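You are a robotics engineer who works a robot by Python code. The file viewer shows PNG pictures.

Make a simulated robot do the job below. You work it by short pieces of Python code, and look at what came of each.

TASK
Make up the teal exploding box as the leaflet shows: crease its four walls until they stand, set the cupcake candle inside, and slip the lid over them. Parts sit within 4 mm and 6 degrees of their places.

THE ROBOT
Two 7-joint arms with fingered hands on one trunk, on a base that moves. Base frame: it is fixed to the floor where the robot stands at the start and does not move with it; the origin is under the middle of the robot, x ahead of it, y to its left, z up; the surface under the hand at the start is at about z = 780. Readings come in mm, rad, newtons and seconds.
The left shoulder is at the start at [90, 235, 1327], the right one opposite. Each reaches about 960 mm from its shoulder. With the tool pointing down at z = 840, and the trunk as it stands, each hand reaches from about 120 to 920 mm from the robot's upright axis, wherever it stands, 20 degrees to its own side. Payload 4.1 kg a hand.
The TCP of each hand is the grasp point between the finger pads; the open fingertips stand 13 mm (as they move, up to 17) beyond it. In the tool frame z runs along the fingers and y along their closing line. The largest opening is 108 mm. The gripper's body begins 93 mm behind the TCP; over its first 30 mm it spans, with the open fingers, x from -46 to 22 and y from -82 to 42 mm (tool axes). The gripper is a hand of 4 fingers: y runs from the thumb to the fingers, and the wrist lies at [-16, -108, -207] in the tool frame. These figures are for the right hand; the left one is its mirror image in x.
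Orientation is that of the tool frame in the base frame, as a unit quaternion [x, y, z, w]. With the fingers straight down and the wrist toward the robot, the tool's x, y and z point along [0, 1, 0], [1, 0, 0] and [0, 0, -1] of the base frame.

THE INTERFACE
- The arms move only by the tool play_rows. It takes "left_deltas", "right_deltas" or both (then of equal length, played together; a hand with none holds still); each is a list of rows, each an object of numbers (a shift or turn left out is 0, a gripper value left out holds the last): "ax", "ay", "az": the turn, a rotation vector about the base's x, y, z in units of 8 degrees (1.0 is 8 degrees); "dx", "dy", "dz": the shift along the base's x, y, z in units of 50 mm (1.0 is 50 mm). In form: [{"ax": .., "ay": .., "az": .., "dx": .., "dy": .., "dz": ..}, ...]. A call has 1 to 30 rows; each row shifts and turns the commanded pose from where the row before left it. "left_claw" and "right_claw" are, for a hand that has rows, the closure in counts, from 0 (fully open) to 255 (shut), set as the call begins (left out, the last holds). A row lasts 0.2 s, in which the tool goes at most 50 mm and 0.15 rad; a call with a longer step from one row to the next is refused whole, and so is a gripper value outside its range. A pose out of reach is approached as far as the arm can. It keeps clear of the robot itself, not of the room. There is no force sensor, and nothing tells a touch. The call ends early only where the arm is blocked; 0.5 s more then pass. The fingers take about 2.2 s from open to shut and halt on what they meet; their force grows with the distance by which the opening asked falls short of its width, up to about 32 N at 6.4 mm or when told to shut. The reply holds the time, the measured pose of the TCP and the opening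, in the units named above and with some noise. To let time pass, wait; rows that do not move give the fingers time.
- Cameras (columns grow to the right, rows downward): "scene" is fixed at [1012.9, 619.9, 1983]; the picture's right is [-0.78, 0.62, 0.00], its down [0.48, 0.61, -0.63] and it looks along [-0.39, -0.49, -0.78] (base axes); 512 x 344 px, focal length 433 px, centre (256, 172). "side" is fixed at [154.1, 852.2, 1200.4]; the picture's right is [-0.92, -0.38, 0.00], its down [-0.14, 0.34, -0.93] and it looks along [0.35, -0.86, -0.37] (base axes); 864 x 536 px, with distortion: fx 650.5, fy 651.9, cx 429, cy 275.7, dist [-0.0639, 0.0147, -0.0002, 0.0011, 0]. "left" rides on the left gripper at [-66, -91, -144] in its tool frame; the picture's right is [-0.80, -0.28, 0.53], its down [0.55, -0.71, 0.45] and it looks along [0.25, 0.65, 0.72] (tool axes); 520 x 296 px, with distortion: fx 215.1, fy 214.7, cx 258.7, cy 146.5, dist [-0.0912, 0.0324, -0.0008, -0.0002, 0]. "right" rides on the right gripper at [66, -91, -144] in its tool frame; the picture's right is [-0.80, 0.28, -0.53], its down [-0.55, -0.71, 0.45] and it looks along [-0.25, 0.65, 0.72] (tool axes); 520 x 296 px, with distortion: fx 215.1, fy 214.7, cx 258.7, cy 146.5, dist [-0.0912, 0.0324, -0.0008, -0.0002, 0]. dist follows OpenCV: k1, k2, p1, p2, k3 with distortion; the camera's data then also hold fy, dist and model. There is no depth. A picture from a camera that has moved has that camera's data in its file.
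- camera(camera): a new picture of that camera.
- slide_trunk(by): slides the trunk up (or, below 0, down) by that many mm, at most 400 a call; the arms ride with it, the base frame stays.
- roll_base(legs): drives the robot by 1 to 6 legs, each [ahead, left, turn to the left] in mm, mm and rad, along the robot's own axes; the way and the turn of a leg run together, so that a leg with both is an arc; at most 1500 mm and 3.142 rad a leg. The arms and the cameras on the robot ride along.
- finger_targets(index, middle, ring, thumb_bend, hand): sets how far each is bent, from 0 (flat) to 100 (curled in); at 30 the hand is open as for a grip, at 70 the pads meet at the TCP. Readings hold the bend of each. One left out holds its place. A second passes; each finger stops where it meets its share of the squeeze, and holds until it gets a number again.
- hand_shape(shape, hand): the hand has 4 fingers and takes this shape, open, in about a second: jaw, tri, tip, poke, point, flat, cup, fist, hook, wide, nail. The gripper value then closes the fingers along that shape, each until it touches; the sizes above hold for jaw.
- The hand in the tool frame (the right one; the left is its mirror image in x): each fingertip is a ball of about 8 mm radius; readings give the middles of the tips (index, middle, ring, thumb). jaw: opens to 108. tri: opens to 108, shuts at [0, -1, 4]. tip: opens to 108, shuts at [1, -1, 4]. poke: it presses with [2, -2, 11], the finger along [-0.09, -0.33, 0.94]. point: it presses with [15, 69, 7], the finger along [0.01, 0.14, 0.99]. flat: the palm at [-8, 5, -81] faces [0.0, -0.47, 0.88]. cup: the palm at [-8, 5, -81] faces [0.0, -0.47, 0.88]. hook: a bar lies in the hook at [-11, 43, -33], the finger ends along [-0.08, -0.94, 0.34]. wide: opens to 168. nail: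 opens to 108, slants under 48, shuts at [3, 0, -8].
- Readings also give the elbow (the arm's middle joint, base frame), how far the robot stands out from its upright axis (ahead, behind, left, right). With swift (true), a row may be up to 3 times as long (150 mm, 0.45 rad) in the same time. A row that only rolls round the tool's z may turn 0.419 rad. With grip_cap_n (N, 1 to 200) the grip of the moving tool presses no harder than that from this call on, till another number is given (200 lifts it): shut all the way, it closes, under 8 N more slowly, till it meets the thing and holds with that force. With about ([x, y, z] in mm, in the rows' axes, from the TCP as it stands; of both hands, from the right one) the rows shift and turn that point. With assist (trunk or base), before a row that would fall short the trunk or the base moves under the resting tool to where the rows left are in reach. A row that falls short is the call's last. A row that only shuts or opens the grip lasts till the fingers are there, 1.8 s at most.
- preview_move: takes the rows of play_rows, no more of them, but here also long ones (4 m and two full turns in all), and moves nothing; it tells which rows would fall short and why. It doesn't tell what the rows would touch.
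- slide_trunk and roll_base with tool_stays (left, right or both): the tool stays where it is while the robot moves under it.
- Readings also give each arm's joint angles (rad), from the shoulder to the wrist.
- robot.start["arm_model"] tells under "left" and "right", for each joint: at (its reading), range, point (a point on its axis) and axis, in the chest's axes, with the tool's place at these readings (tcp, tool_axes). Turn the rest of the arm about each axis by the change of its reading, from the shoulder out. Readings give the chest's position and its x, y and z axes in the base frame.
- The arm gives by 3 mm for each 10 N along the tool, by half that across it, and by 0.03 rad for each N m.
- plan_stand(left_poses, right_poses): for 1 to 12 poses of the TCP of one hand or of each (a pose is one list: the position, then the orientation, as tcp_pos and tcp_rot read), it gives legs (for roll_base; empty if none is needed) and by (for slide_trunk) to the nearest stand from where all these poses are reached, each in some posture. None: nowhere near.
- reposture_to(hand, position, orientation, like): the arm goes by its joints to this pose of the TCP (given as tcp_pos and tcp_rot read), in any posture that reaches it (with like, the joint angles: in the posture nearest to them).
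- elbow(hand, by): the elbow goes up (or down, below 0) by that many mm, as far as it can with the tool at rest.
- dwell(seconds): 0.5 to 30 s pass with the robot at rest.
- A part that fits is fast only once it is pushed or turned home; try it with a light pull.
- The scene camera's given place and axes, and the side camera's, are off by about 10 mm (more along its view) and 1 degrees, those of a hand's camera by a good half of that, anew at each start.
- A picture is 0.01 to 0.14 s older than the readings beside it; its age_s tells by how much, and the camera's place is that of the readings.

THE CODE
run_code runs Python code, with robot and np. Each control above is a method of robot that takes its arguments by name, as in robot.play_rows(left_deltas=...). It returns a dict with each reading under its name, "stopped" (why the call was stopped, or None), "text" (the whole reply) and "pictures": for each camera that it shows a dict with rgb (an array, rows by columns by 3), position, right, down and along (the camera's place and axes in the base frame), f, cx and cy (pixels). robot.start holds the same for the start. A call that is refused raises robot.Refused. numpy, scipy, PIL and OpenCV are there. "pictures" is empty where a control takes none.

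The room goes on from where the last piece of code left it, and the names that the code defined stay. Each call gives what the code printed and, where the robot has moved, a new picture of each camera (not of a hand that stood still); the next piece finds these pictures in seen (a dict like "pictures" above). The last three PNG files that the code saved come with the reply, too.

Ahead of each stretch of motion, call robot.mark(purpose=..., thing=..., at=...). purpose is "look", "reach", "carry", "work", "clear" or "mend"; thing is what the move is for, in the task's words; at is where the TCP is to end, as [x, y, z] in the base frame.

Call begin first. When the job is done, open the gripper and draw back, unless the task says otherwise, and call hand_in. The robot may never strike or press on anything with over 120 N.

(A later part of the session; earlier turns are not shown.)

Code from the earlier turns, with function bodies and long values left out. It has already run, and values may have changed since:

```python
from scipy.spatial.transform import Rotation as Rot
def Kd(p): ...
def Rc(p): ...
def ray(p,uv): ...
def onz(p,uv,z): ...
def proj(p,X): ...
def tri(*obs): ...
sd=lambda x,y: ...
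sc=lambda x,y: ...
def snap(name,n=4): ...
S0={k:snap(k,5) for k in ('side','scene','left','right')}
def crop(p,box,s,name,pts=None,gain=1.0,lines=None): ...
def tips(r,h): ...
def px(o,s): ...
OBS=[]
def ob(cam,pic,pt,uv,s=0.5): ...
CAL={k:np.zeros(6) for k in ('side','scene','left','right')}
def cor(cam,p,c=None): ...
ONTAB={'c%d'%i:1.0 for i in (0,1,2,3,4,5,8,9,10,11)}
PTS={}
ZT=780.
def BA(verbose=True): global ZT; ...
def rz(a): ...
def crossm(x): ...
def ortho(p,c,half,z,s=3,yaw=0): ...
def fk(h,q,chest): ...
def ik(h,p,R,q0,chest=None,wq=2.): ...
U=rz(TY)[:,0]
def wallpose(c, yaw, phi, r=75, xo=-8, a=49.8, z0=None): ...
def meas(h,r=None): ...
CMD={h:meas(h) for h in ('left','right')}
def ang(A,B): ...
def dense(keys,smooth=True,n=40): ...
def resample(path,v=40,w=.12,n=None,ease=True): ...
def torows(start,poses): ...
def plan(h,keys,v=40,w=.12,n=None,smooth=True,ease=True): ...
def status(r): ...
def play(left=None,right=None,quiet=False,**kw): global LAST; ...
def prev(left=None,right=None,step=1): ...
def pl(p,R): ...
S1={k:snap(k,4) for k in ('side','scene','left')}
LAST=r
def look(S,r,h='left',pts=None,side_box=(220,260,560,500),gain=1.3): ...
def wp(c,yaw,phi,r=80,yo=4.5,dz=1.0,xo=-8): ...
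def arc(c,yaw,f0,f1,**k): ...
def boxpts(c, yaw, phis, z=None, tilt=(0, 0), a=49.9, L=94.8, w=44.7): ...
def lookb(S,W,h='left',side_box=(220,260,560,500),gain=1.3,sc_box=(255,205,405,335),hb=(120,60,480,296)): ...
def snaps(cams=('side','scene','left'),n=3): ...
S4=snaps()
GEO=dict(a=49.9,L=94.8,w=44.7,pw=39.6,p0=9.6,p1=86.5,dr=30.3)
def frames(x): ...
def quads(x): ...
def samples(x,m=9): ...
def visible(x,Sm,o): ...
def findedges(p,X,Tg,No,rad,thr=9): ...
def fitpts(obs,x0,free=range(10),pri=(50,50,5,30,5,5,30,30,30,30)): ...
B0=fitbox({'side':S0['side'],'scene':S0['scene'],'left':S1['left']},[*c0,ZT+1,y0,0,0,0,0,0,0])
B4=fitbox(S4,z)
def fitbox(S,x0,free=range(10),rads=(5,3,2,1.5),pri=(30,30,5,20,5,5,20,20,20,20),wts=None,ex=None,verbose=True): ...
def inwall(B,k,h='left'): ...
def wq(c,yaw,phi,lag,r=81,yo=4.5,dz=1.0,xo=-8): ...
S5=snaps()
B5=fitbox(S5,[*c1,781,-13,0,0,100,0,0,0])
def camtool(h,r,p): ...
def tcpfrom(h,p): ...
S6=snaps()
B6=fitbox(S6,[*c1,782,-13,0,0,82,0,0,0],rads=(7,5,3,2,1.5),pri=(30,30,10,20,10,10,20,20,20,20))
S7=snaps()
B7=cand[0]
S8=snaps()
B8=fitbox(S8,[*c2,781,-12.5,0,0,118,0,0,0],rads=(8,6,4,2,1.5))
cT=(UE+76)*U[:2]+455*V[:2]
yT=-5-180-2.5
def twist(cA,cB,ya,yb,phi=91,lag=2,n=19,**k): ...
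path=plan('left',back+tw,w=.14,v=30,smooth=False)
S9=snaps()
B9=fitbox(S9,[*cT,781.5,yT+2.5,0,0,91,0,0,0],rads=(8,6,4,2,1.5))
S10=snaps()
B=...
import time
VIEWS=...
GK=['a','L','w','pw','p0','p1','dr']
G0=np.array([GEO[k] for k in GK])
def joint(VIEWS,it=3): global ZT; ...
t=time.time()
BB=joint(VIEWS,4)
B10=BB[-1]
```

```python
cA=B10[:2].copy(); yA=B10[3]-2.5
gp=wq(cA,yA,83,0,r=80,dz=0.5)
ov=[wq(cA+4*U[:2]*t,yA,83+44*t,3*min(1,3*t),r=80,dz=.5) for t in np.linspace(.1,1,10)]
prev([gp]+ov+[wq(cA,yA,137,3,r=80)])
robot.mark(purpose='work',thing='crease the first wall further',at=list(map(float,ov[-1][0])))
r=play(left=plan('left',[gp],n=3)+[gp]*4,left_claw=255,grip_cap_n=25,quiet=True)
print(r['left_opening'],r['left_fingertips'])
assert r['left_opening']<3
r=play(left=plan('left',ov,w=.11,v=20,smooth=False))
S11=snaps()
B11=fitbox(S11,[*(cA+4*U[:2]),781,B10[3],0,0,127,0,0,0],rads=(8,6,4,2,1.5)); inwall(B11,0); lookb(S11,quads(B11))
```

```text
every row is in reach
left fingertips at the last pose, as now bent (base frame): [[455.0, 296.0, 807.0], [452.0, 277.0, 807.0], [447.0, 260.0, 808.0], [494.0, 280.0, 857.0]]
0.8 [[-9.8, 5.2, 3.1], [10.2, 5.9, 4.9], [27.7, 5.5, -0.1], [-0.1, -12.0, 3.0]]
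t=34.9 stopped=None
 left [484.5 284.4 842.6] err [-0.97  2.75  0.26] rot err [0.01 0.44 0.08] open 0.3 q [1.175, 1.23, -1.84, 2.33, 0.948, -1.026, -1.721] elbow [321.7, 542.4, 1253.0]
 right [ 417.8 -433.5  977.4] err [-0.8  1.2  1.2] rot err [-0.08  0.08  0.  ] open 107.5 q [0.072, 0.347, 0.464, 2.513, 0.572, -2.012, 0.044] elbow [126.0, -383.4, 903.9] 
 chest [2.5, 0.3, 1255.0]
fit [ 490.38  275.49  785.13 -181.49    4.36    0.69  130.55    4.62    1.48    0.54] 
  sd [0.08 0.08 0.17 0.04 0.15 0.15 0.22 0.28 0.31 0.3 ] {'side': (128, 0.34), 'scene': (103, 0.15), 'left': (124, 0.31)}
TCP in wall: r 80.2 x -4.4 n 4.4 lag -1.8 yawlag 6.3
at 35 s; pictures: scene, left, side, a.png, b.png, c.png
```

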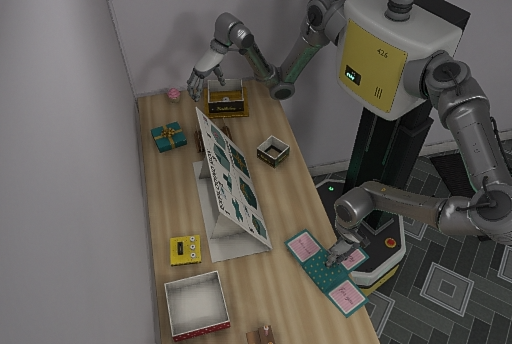

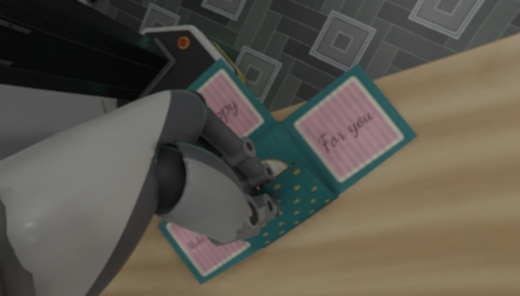

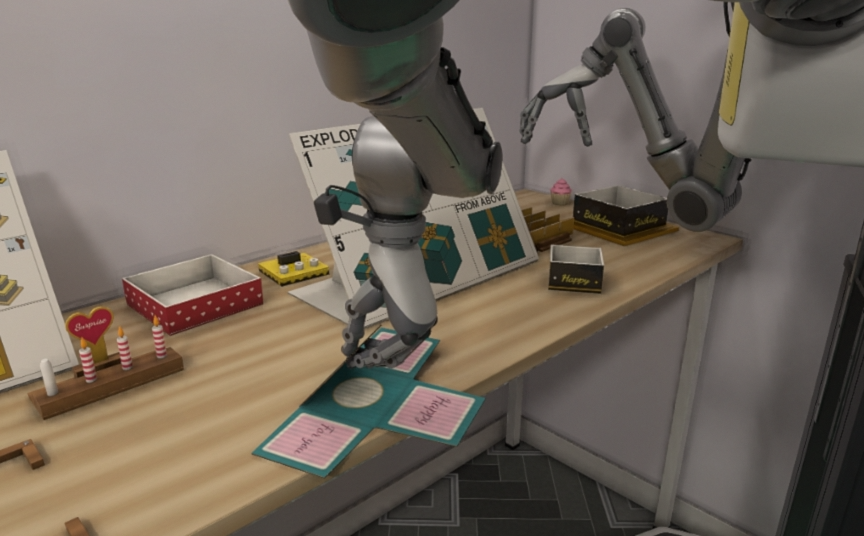

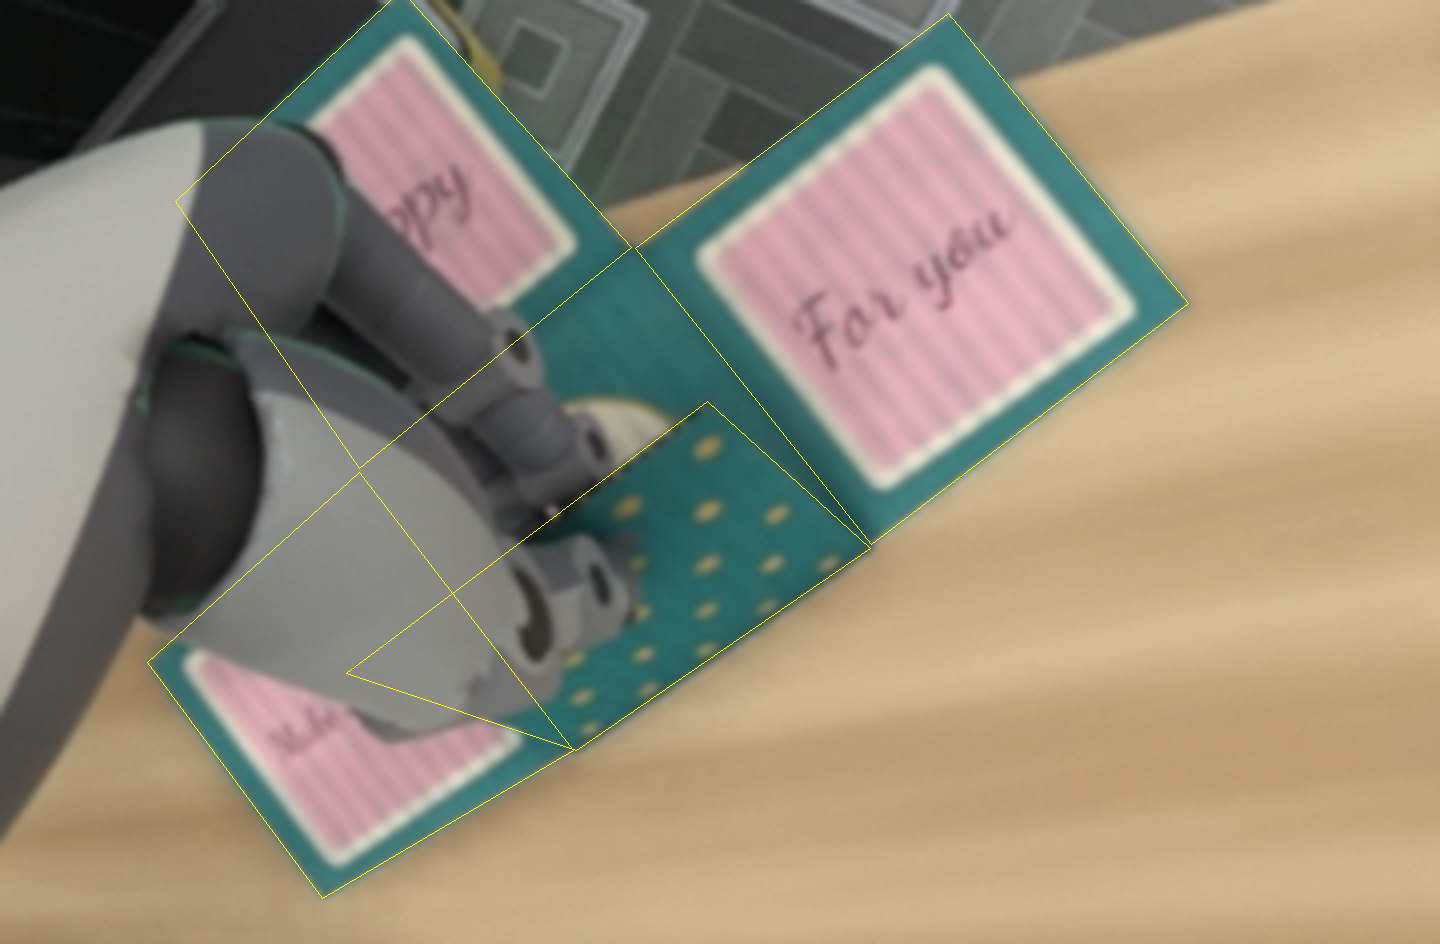

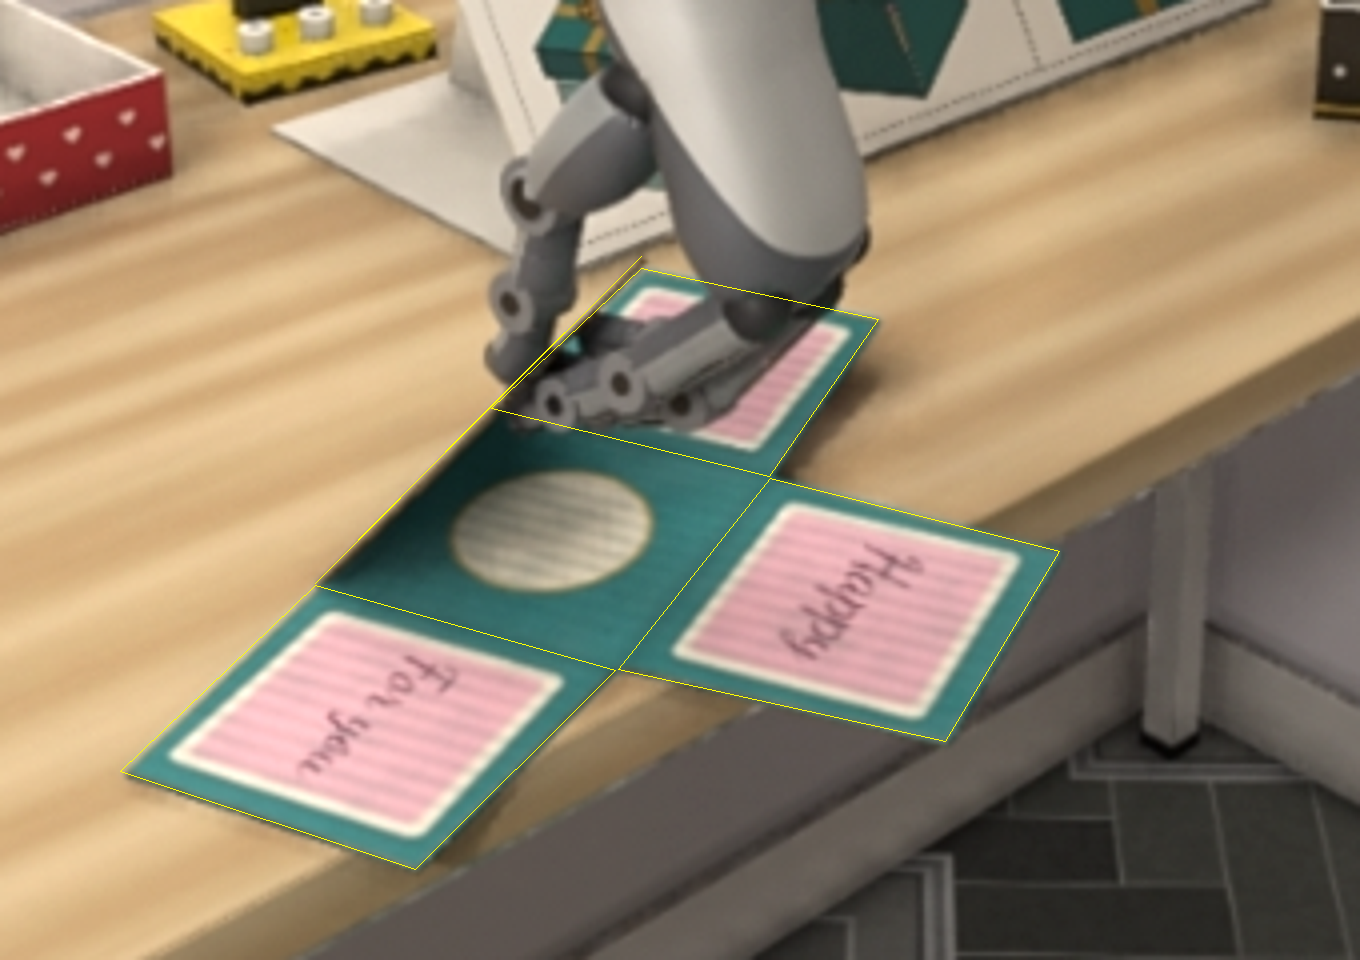

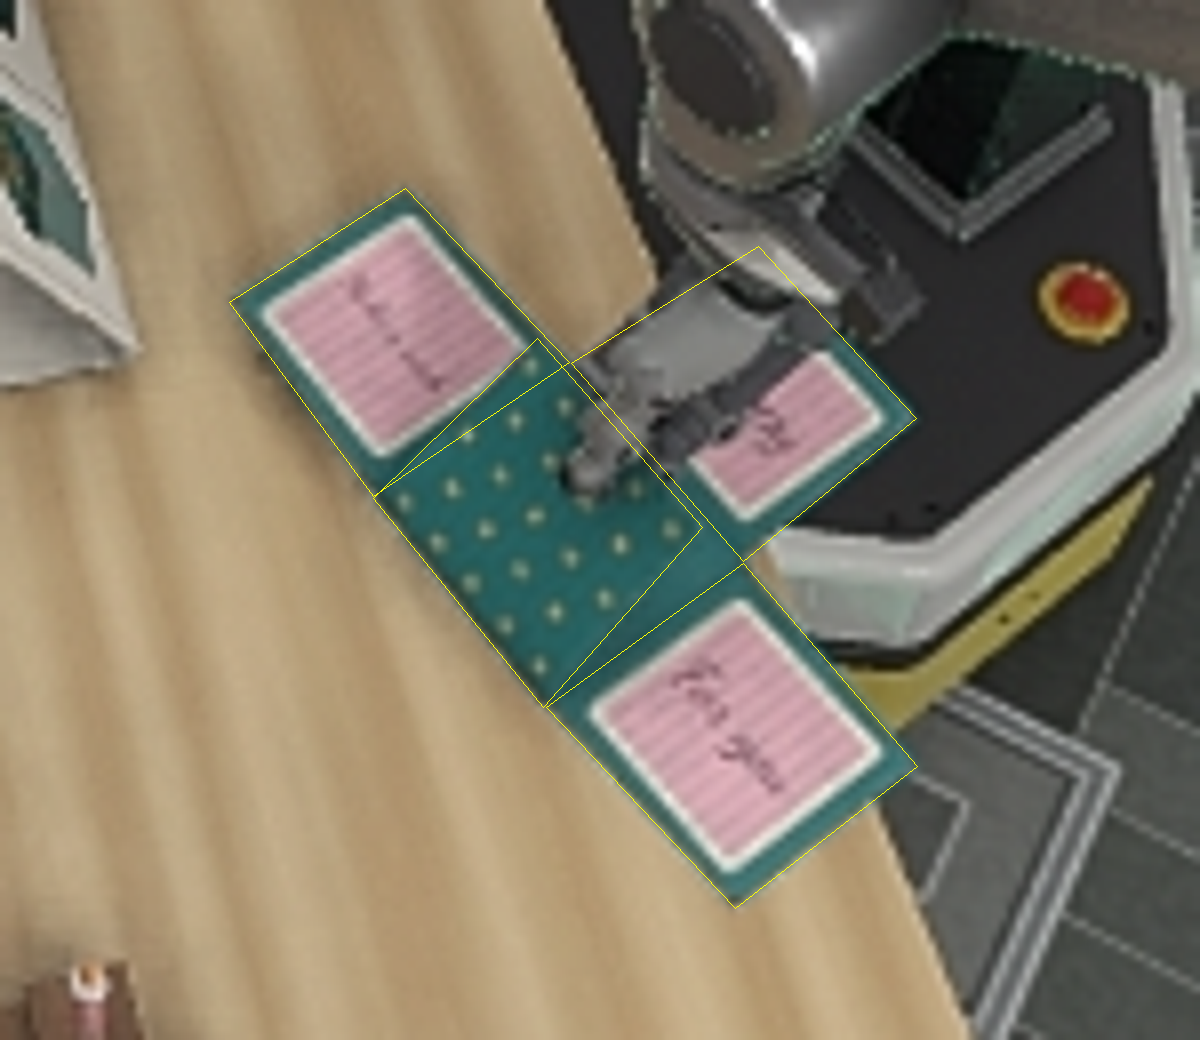

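```python
def onplane(p,uv,P0,nrm):
    o,v=ray(p,uv); return o+v*((P0-o)@nrm)/(v@nrm)
pT,RT=meas('left'); f=px((220,260),4); pc=cor('side',S11['side'])
for nm,q,xx in [('iDIP',(555,403),-19),('iPIP',(620,384),-22),('iMCP',(750,315),-20),('tIP',(508,302),-10),('tMCP',(520,190),-12),('mPIP',(680,406),0)]:
    print(nm,RT.T@(onplane(pc,f(*q),pT+xx*RT[:,0],RT[:,0])-pT))
cB=cA+4*U[:2]
r=play(left=[wq(cB,yA,128,3,r=80,dz=.5)]*2+resample(dense([wq(cB+(cA-cB)*t,yA,128-37*t,3-7*t,r=80,dz=.5) for t in np.linspace(0,1,9)],False),w=.13),quiet=True)
robot.mark(purpose='clear',thing='let go of the first wall',at=list(map(float,CMD['left'][0])))
r=play(left=[CMD['left']],left_claw=140)
S12=snaps()
B12=fitbox(S12,[*cA,781,B11[3],0,0,90,0,0,0],rads=(8,6,4,2,1.5)); inwall(B12,0); lookb(S12,quads(B12))
```

```text
iDIP [-19.     9.99 -14.86]
iPIP [-22.    19.68 -40.62]
iMCP [-20.    31.49 -88.95]
tIP [-10.   -20.2  -18.55]
tMCP [-12.   -37.8  -51.72]
mPIP [ -0.    33.79 -31.31]
t=39.3 stopped=None
 left [527.3 277.1 861.4] err [-0.1  -1.24  0.33] rot err [-0.07  0.17 -0.04] open 47.3 q [1.367, 0.876, -1.73, 1.604, 2.075, -1.538, -2.396] elbow [422.5, 431.5, 1255.0]
 right [ 417.7 -433.8  977.3] err [-0.9  0.9  1.1] rot err [-0.08  0.08  0.  ] open 107.5 q [0.068, 0.346, 0.464, 2.515, 0.572, -2.007, 0.042] elbow [123.0, -381.0, 901.6] 
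 chest [4.7, -0.4, 1256.9]
fit [ 481.87  274.61  780.53 -180.65   -0.07   -0.42   91.21    1.51    0.79    0.92] 
  sd [0.07 0.1  0.12 0.05 0.13 0.1  0.15 0.24 0.25 0.26] {'side': (190, 0.2), 'scene': (81, 0.1), 'left': (87, 0.39)}
TCP in wall: r 81.3 x -3.1 n 3.6 lag -3.9 yawlag 5.6
at 39 s; pictures: scene, left, side, a.png, b.png, c.png
```

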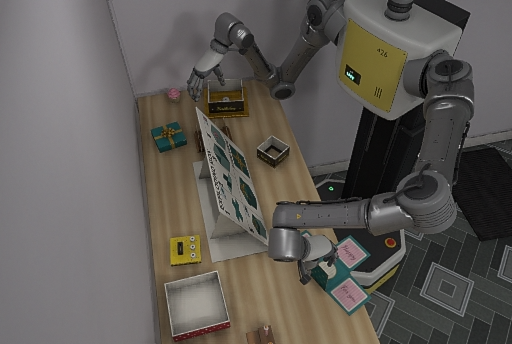

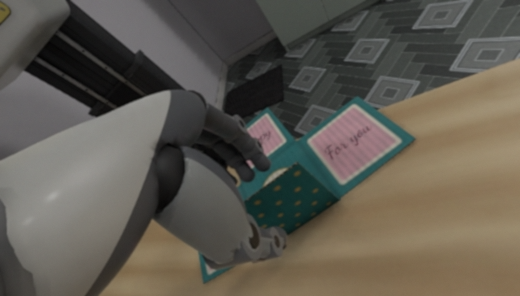

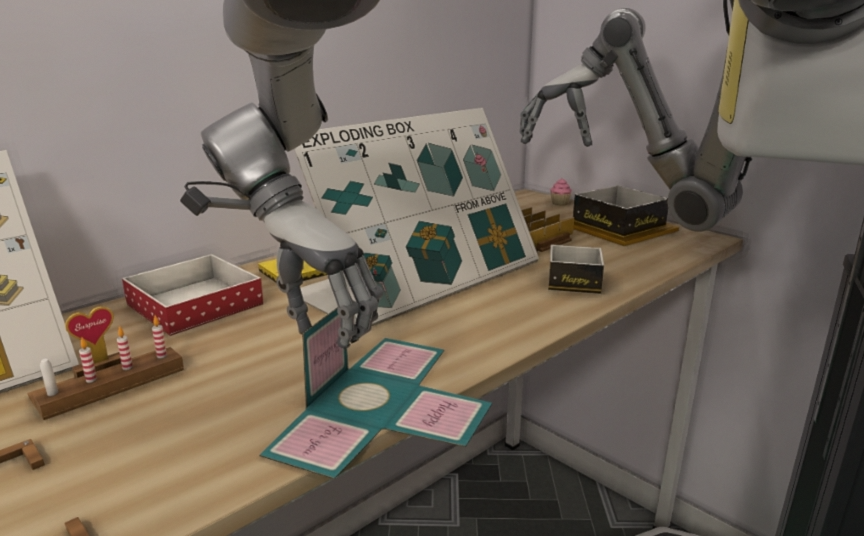

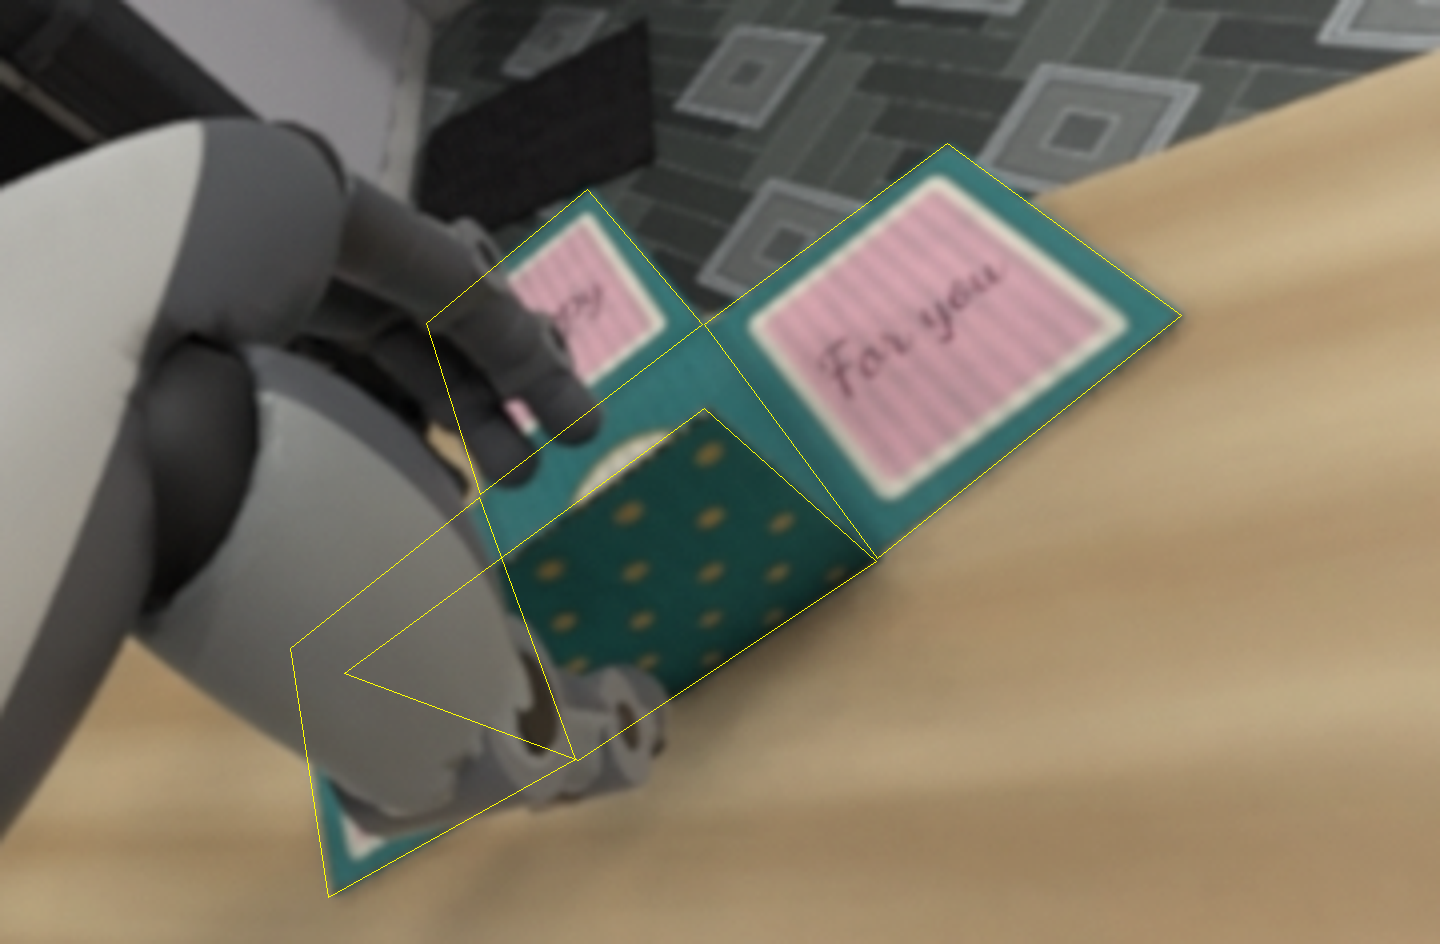

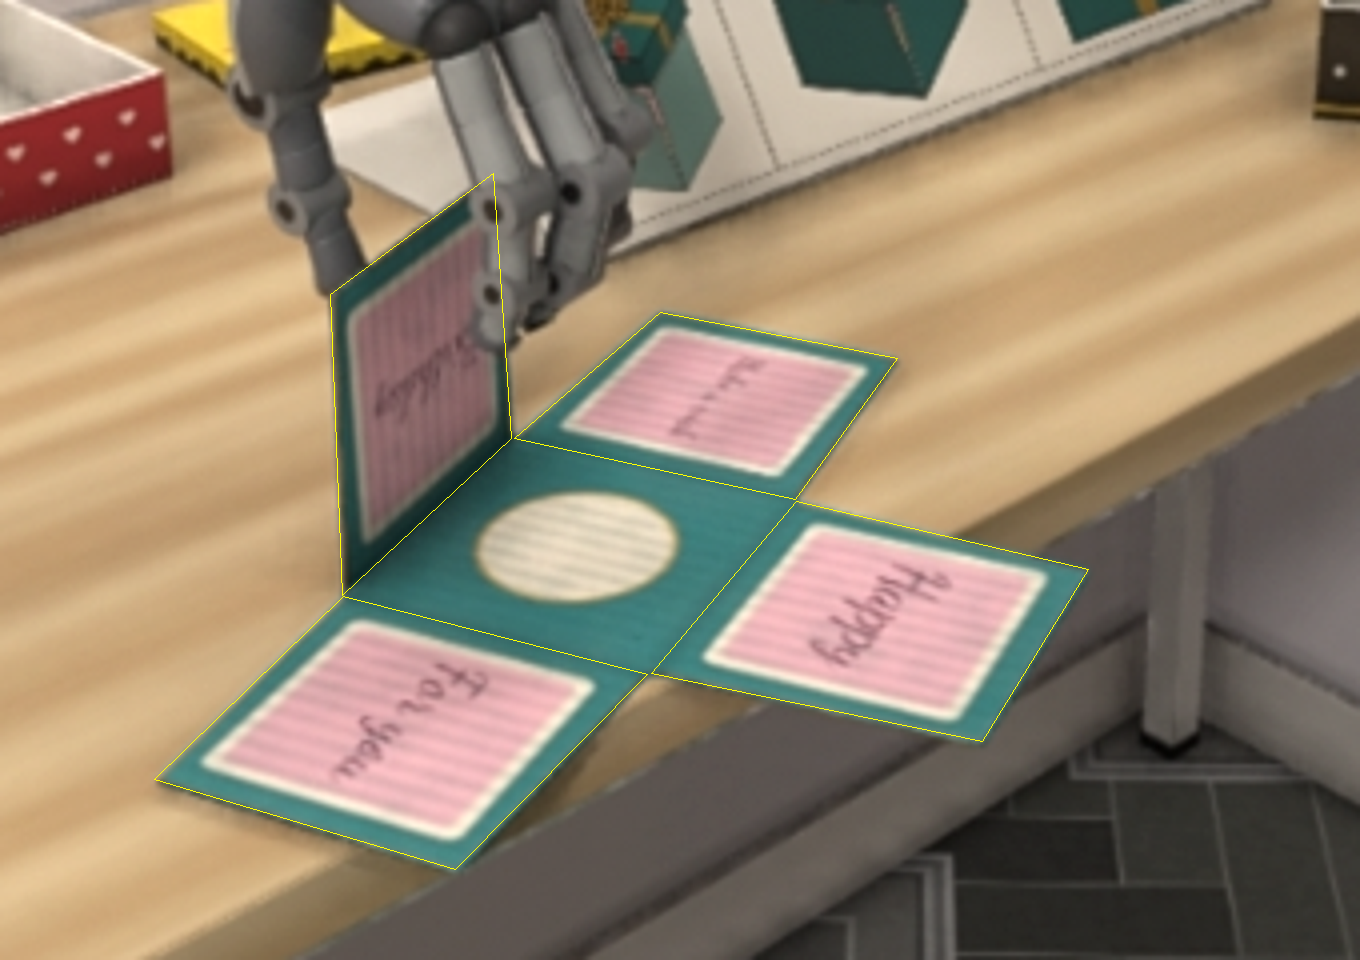

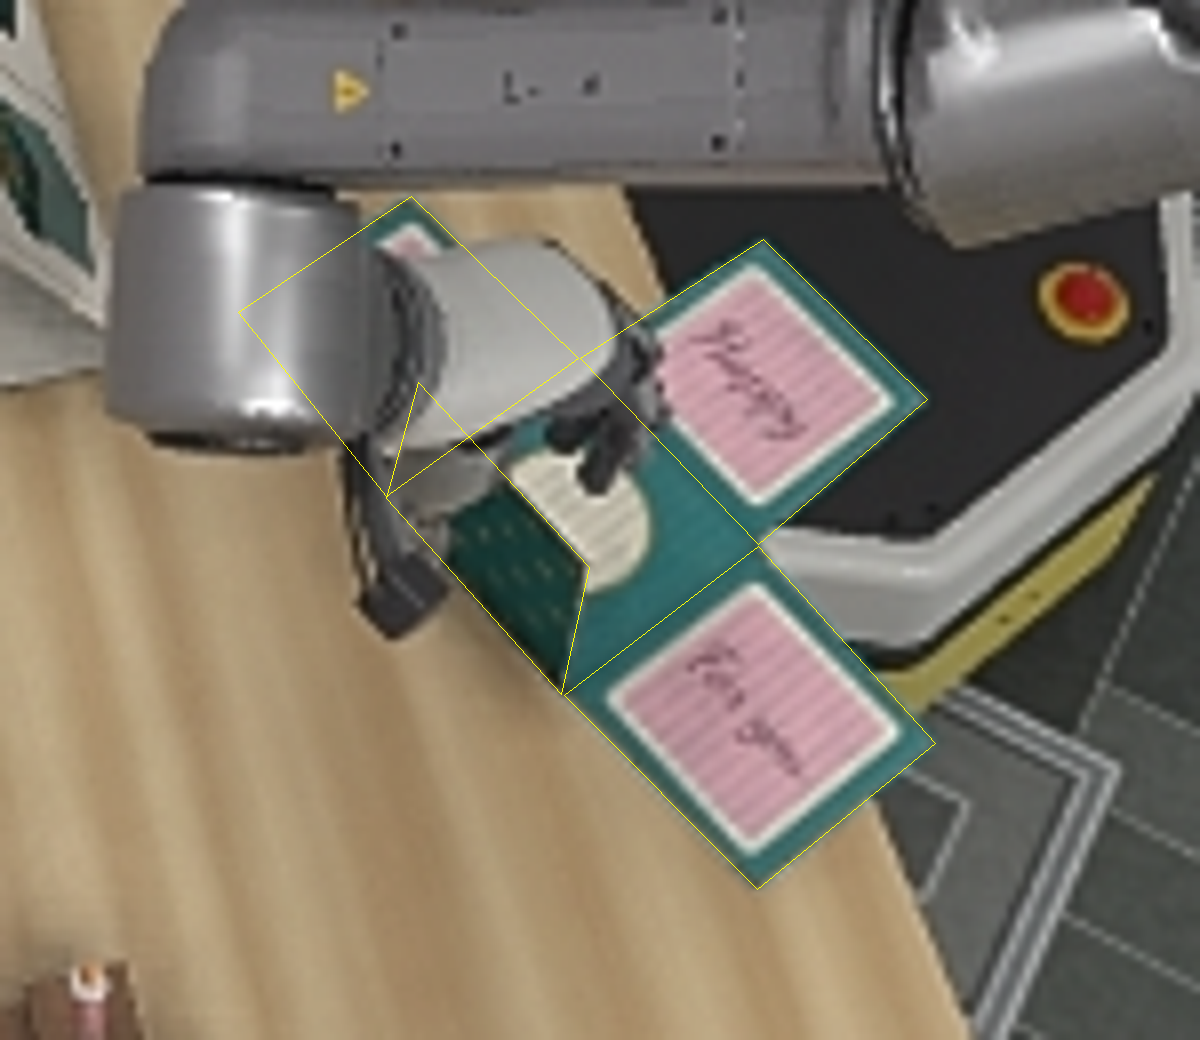

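```python
def wq(c,yaw,phi,lag=0,r=80,yo=4.0,dz=.5,xo=-7,roll=4):
    p,R=wallpose(c,yaw,phi,r=r,xo=xo,a=50.1)
    return p+yo*R[:,1]+[0,0,dz],wallpose(c,yaw,phi+lag)[1]@rz(roll)
def ori(yaw,phi): return wallpose([0,0],yaw,phi)[1]
def approach(c,h,ztop=925):
    p0,R0=CMD['left']; y_now=np.degrees(np.arctan2(R0[1,0],R0[0,0]))-90
    while y_now>h+10: y_now-=360
    up=(p0+[0,0,48],R0); n=rz(h)[:,0]; C=np.r_[c,0]
    keys=[(p0+[0,0,25],R0),(p0+[0,0,50],ori(y_now+6,88))]
    end=C-85*n+[0,0,ztop-5]
    m=int((h-12-y_now)/40)+1
    for i in range(1,m+1):
        t=i/m; keys.append(((p0+(end-p0)*t)*[1,1,0]+[0,0,ztop],ori(y_now+6+(h-12-y_now-6)*t,88-20*t*t)))
    g=wq(c,h,0)
    keys+=[(wq(c,h,0,r=86)[0]+[0,0,90],ori(h,45)),(wq(c,h,0,r=117)[0]+[0,0,36],ori(h,20)@rz(3)),(wq(c,h,0,r=111)[0]+[0,0,1],ori(h,4)@rz(4)),g]
    return keys
cC=B12[:2].copy(); hC=B12[3]+180
keys=approach(cC,hC)
path=plan('left',keys,v=35,w=.14); print(len(path))
def chk(path,c,h):
    n=rz(h)[:,0]
    for p,R in path:
        t=p+np.array(LAST['left_fingertips'])@R.T
        print([(round(-(x[:2]-c)@n[:2]-50),round(x[2]-ZT)) for x in t[[0,3]]],end=' ')
    print()
chk(path,cC,hC)
prev(path,step=2)
prev(keys+[wq(cC,hC,f) for f in range(15,136,15)]+[wq(cC,hC-t,90) for t in range(0,91,30)]);
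```

```text
34
[(-64, 98), (-128, 95)] [(-63, 127), (-128, 125)] [(-61, 133), (-127, 132)] [(-55, 137), (-121, 136)] [(-48, 140), (-112, 139)] [(-40, 142), (-101, 140)] [(-35, 143), (-92, 139)] [(-31, 143), (-83, 139)] [(-27, 143), (-74, 139)] [(-25, 144), (-64, 139)] [(-22, 144), (-54, 138)] [(-20, 145), (-44, 138)] [(-18, 145), (-34, 137)] [(-17, 146), (-23, 137)] [(-15, 146), (-13, 136)] [(-13, 147), (-2, 135)] [(-12, 148), (8, 134)] [(-10, 149), (17, 134)] [(-8, 149), (27, 133)] [(-6, 150), (35, 133)] [(-5, 150), (43, 132)] [(-3, 151), (50, 132)] [(1, 152), (58, 131)] [(10, 153), (67, 127)] [(25, 145), (80, 112)] [(43, 130), (95, 91)] [(60, 115), (107, 70)] [(76, 102), (116, 51)] [(91, 88), (124, 31)] [(101, 73), (126, 13)] [(105, 56), (121, -6)] [(106, 39), (113, -25)] [(89, 37), (91, -28)] [(76, 37), (77, -28)] 
every row is in reach
left fingertips at the last pose, as now bent (base frame): [[354.0, 258.0, 817.0], [354.0, 276.0, 818.0], [351.0, 294.0, 819.0], [353.0, 275.0, 753.0]]
every row is in reach
left fingertips at the last pose, as now bent (base frame): [[462.0, 290.0, 857.0], [480.0, 289.0, 858.0], [498.0, 287.0, 862.0], [479.0, 354.0, 858.0]]
at 39 s; pictures: scene, side
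```

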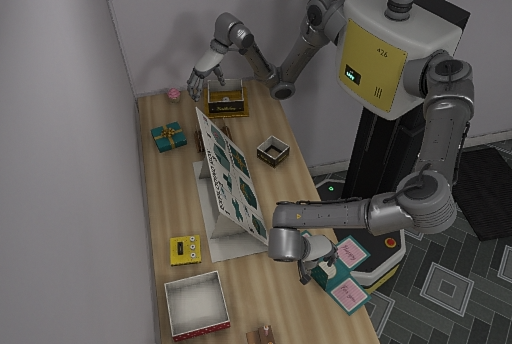

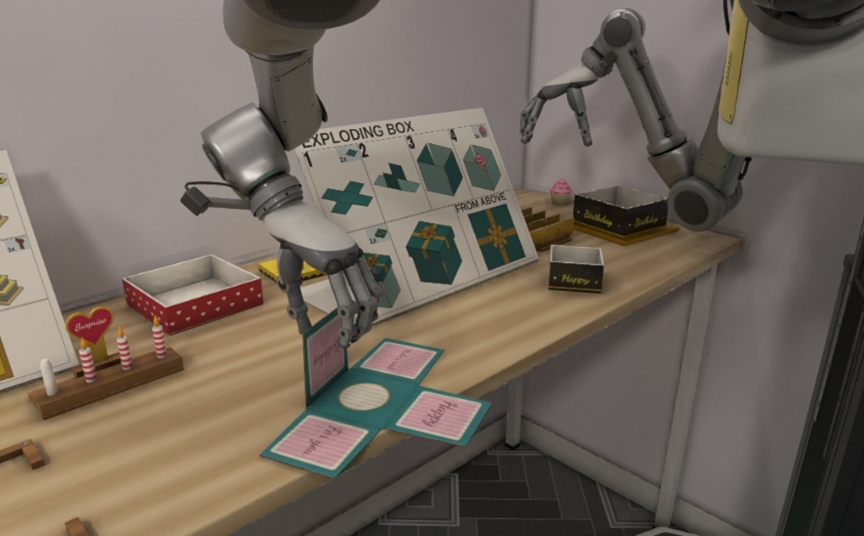

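```python
path=plan('left',keys,v=35,w=.145); print(len(path))
robot.mark(purpose='reach',thing='opposite wall of the exploding box',at=list(map(float,path[-1][0])))
r=play(left=path)
S13=snaps(('side','scene'),2)
B13=fitbox(S13,B12); inwall(B13,2)
```

```text
33
t=44.6 stopped=None
 left [415.4 278.2 922.8] err [ 63.7    9.12 137.64] rot err [ 19.43  72.51 -27.49] open 48.0 q [1.552, 1.599, -2.229, 2.519, 2.838, 0.524, -1.335] elbow [216.2, 585.2, 1357.6]
 right [ 417.8 -433.3  977.5] err [-0.8  1.4  1.3] rot err [-0.08  0.08  0.  ] open 107.5 q [0.079, 0.351, 0.466, 2.515, 0.578, -2.021, 0.049] elbow [129.9, -384.7, 900.2] 
 chest [1.9, -0.2, 1252.0]
fit [ 481.76  273.99  780.6  -180.63   -0.11   -0.13   91.03    1.15    1.02    0.88] 
  sd [0.1  0.15 0.13 0.06 0.12 0.12 0.14 0.22 0.28 0.24] {'side': (189, 0.19), 'scene': (121, 0.08)}
TCP in wall: r 19.2 x 3.8 n 141.7 lag 76.0 yawlag 0.0
at 45 s; pictures: scene, left, side
```

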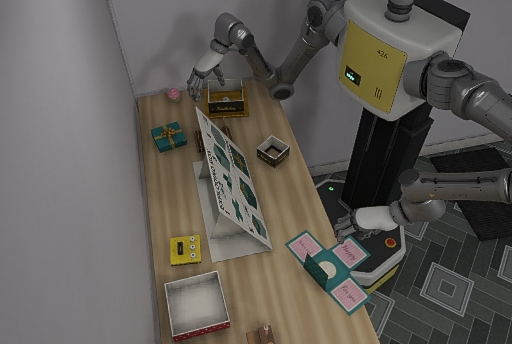

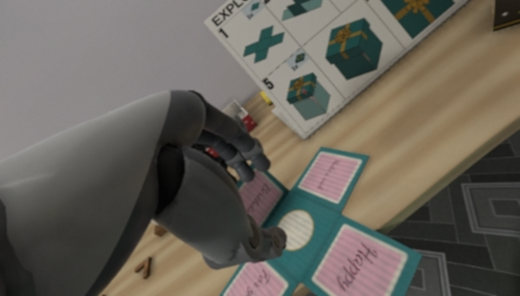

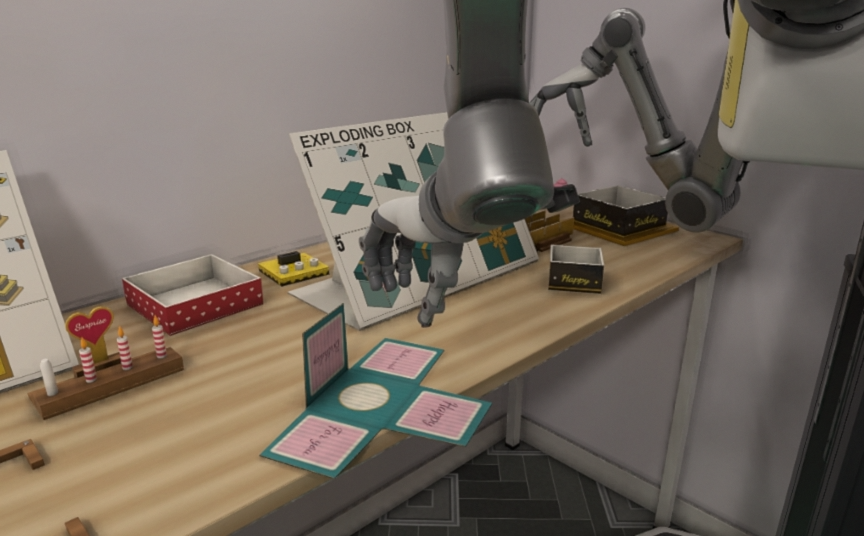

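```python
print(r['text'])
CMD['left']=meas('left')
rest=keys[-4:]
path=plan('left',rest,v=35,w=.145); prev(path)
ch=(np.array(r['chest position']),np.array(r['chest axes']).T)
for q0 in ([1.552,1.599,-2.229,2.519,2.838,0.524,-1.335],[0.5,1.39,-1.33,2.42,-0.3,-0.52,1.8]):
    q=np.array(q0)
    for p,R in [CMD['left']]+rest:
        q,e=ik('left',p,R,q,ch); print(q,round(e,1))
    print()
```

```text
clock: 44.6
left_tcp_pos: [415.4, 278.2, 922.8]
left_tcp_rot: [0.88, 0.455, 0.059, 0.125]
left_opening: 48.0
left_shape: jaw
left_bend: [52.0, 52.0, 52.0, 52.0]
left_fingertips: [[-8.5, 32.3, 3.8], [9.7, 31.8, 4.2], [27.0, 32.1, -0.2], [2.4, -32.9, 3.5]]
left_joint angles: [1.552, 1.599, -2.229, 2.519, 2.838, 0.524, -1.335]
left_elbow: [216.2, 585.2, 1357.6]
left hand out of reach, approached as far as the arm can: row 4 (row 4: joint 4, 5 at its end (1 is at the shoulder); short by 7.0 mm and 0.14 rad)
right_tcp_pos: [417.8, -433.3, 977.5]
right_tcp_rot: [0.707, 0.707, -0.001, -0.001]
right_opening: 107.5
right_shape: jaw
right_bend: [30.0, 30.0, 30.0, 30.0]
right_fingertips: [[8.5, 61.2, 4.4], [-10.5, 61.8, 4.5], [-28.2, 61.5, -0.4], [-7.5, -60.9, 2.6]]
right_joint angles: [0.079, 0.351, 0.466, 2.515, 0.578, -2.021, 0.049]
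right_elbow: [129.9, -384.7, 900.2]
left joints allow a turn about the tool's z of: [3.491, 0.0]
trunk travel left (down, up): [-761.0, 179.0]
robot x, y, heading: [0.9, -0.9, -0.004]
stands out: [500.0, 289.0, 669.0, 488.0]
chest position: [1.9, -0.2, 1252.0]
chest axes: [[1.0, 0.0, -0.0024], [0.0, 1.0, -0.0003], [0.0024, 0.0003, 1.0]]
left hand would fall short: row 1, 2, 3, 4, 5, 6, 7 (row 1: joint 4, 5 at its end (1 is at the shoulder); short by 8.0 mm and 0.07 rad; another posture of the arm reaches the last pose; with assist the robot looks for a place from which the rows are in reach)
left fingertips at the last pose, as now bent (base frame): [[356.0, 259.0, 818.0], [356.0, 278.0, 819.0], [352.0, 295.0, 820.0], [354.0, 275.0, 754.0]]
[ 1.57  1.58 -2.25  2.51  2.81  0.53 -1.3 ] 0.1
[ 0.77  1.04 -2.27  2.51  1.9   2.01 -1.17] 18.5
[ 0.22  1.   -1.85  2.12  1.34  1.86 -1.22] 0.0
[-0.02  0.82 -1.52  1.72  1.07  1.83 -1.02] 0.0
[-0.09  0.75 -1.31  1.62  0.98  1.74 -0.91] 0.0

[ 0.38  1.64 -1.27  2.34 -0.61 -0.33  1.79] 0.0
[-0.15  1.17 -1.23  2.22 -1.39 -1.26  2.06] 0.0
[-0.14  0.97 -1.27  1.73 -1.88 -1.54  2.39] 0.0
[-0.13  0.77 -1.17  1.35 -2.09 -1.74  2.57] 0.0
[-0.09  0.71 -1.09  1.26 -2.13 -1.74  2.63] 0.0
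at 45 s; pictures: scene, side
```

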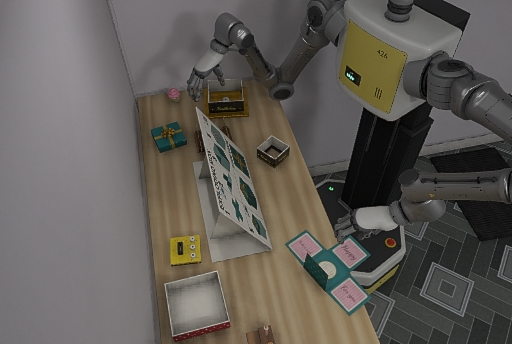

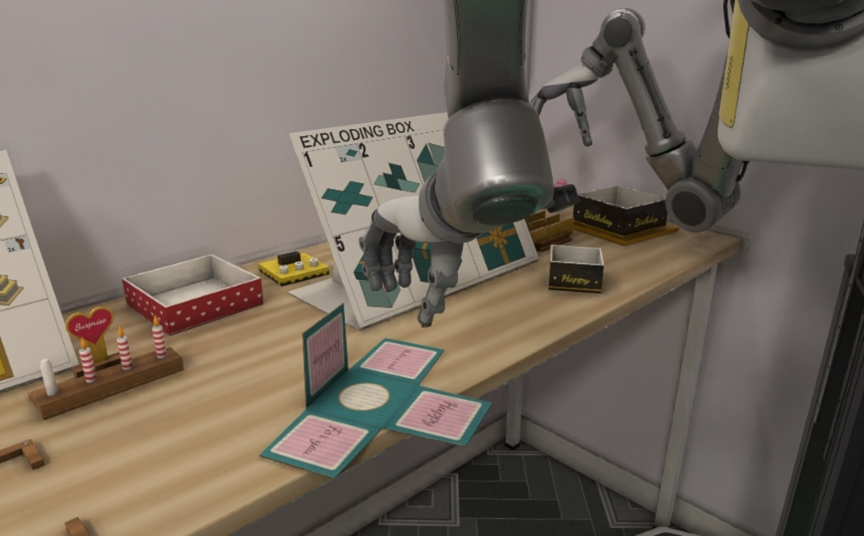

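```python
HP=np.array([[0,0,14],[0,45,5],[28,45,0],[0,-45,5],[0,62,-35],[0,-60,-50],[-66,-91,-144],[16,-108,-207]],float)
qa=np.array(r['left_joint angles'])
for tgt in [(wq(cC,hC,0,r=86)[0]+[0,0,90],ori(hC,45)),(np.array([385,275,910.]),ori(hC-10,60)),(np.array([400,278,920.]),ori(hC-22,70))]:
    qb,e=ik('left',*tgt,np.array([0.1,1.3,-1.2,2.3,-0.9,-0.7,1.9]),ch); print(qb,e)
    for t in np.linspace(0,1,9):
        p,R,pts=fk('left',qa+(qb-qa)*t,ch); X=p+HP@R.T
        print('  ',p.round(),'low',X[np.argmin(X[:,2])].round(),'cam',X[6].round(),'z',R[:,2])
```

```text
[-0.2   1.15 -1.16  2.22 -1.4  -1.21  2.05] 0.02049412107961581
   [411. 278. 925.] low [376. 302. 908.] cam [ 269.  299. 1039.] z [ 0.22 -0.17 -0.96]
   [390. 227. 907.] low [361. 256. 887.] cam [ 269.  303. 1021.] z [ 0.08 -0.38 -0.92]
   [347. 203. 877.] low [323. 238. 859.] cam [ 263.  307. 1002.] z [-0.13 -0.41 -0.9 ]
   [311. 206. 835.] low [307. 202. 822.] cam [255. 303. 979.] z [-0.28 -0.27 -0.92]
   [300. 221. 793.] low [296. 220. 779.] cam [243. 288. 953.] z [-0.28 -0.1  -0.96]
   [313. 236. 764.] low [311. 237. 751.] cam [229. 264. 924.] z [-0.15  0.03 -0.99]
   [340. 250. 765.] low [340. 251. 751.] cam [218. 239. 901.] z [ 0.07  0.07 -1.  ]
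   [358. 261. 803.] low [320. 275. 783.] cam [207. 218. 895.] z [ 0.37  0.05 -0.93]
   [346. 269. 875.] low [317. 269. 840.] cam [179. 205. 913.] z [ 0.71 -0.01 -0.71]
[-0.02  1.4  -1.14  2.42 -0.94 -0.96  1.91] 0.04240786787183442
   [411. 278. 925.] low [376. 302. 908.] cam [ 269.  299. 1039.] z [ 0.22 -0.17 -0.96]
   [395. 230. 921.] low [365. 256. 900.] cam [ 268.  300. 1033.] z [ 0.12 -0.39 -0.91]
   [360. 203. 908.] low [333. 234. 889.] cam [ 263.  304. 1027.] z [-0.07 -0.46 -0.89]
   [327. 201. 885.] low [302. 236. 870.] cam [ 258.  304. 1019.] z [-0.23 -0.39 -0.89]
   [312. 214. 857.] low [308. 210. 844.] cam [ 251.  297. 1008.] z [-0.28 -0.24 -0.93]
   [318. 232. 836.] low [315. 230. 822.] cam [244. 282. 995.] z [-0.22 -0.12 -0.97]
   [341. 250. 832.] low [341. 250. 818.] cam [238. 264. 982.] z [-0.06 -0.04 -1.  ]
   [369. 265. 856.] low [372. 265. 842.] cam [234. 249. 978.] z [ 0.18 -0.04 -0.98]
   [385. 275. 910.] low [349. 282. 883.] cam [225. 238. 989.] z [ 0.49 -0.09 -0.87]
[ 0.21  1.59 -1.22  2.43 -0.69 -0.66  1.85] 0.061298988457895554
   [411. 278. 925.] low [376. 302. 908.] cam [ 269.  299. 1039.] z [ 0.22 -0.17 -0.96]
   [408. 239. 930.] low [377. 264. 909.] cam [ 275.  302. 1039.] z [ 0.16 -0.38 -0.91]
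   [389. 217. 929.] low [360. 244. 907.] cam [ 276.  308. 1040.] z [ 0.03 -0.48 -0.88]
   [365. 212. 918.] low [338. 243. 899.] cam [ 275.  313. 1040.] z [-0.11 -0.45 -0.88]
   [351. 223. 900.] low [348. 218. 888.] cam [ 273.  312. 1039.] z [-0.19 -0.35 -0.92]
   [350. 241. 884.] low [348. 238. 871.] cam [ 269.  304. 1035.] z [-0.18 -0.23 -0.96]
   [363. 260. 878.] low [362. 258. 865.] cam [ 265.  293. 1029.] z [-0.09 -0.14 -0.99]
   [383. 274. 889.] low [385. 273. 875.] cam [ 259.  280. 1023.] z [ 0.09 -0.1  -0.99]
   [400. 278. 920.] low [363. 294. 900.] cam [ 250.  269. 1024.] z [ 0.32 -0.13 -0.94]
at 45 s; pictures: none, as the robot has not moved
```

```python
robot.mark(purpose='mend',thing='wrist posture for the opposite wall',at=[400.,278.,920.])
r=robot.reposture_to(hand='left',position=list(map(float,tgt[0])),orientation=list(map(float,Rot.from_matrix(tgt[1]).as_quat())),like=list(map(float,qb))); LAST=r
CMD['left']=tgt; status(r)
def play(left=None,right=None,quiet=False,**kw):
    global LAST
    D={h:p for h,p in (('left',left),('right',right)) if p is not None}
    n=max(len(p) for p in D.values())
    for h in D: D[h]=list(D[h])+[D[h][-1]]*(n-len(D[h]))
    k=int(np.ceil(n/30)); m=int(np.ceil(n/k))
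    for i in range(0,n,m):
        a={h+'_deltas':torows(CMD[h],D[h][i:i+m]) for h in D}
        r=robot.play_rows(**a,**(kw if i==0 else {k_:v_ for k_,v_ in kw.items() if not k_.endswith('claw')})); LAST=r
        for h in D: CMD[h]=D[h][i:i+m][-1]
        if r['stopped'] or 'out of reach' in r['text']:
            print(r['text'])
            for h in D: CMD[h]=meas(h)
            raise RuntimeError('fell short')
    if not quiet: status(r)
    return r
path=plan('left',rest,v=35,w=.145); print(len(path)); chk(path,cC,hC); prev(path);
```

```text
t=49.1 stopped=None
 left [400.8 280.1 920. ] err [0.8 2.1 0. ] rot err [-0.27  0.04  0.24] open 48.0 q [0.138, 1.574, -1.154, 2.431, -0.693, -0.658, 1.833] elbow [107.5, 622.3, 1229.7]
 right [ 417.6 -433.1  977.5] err [-1.   1.6  1.3] rot err [-0.08  0.08  0.  ] open 107.5 q [0.073, 0.347, 0.463, 2.512, 0.572, -2.012, 0.044] elbow [128.5, -378.7, 903.7] 
 chest [0.8, 0.3, 1254.8]
12
[(13, 145), (66, 120)] [(25, 139), (78, 109)] [(37, 132), (89, 97)] [(49, 124), (99, 83)] [(63, 113), (109, 66)] [(79, 100), (118, 47)] [(93, 85), (125, 28)] [(102, 71), (125, 11)] [(105, 55), (120, -8)] [(106, 39), (112, -25)] [(89, 37), (90, -28)] [(76, 37), (77, -28)] 
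every row is in reach
left fingertips at the last pose, as now bent (base frame): [[355.0, 258.0, 817.0], [356.0, 277.0, 818.0], [352.0, 294.0, 819.0], [355.0, 274.0, 753.0]]
at 49 s; pictures: scene, left, side
```

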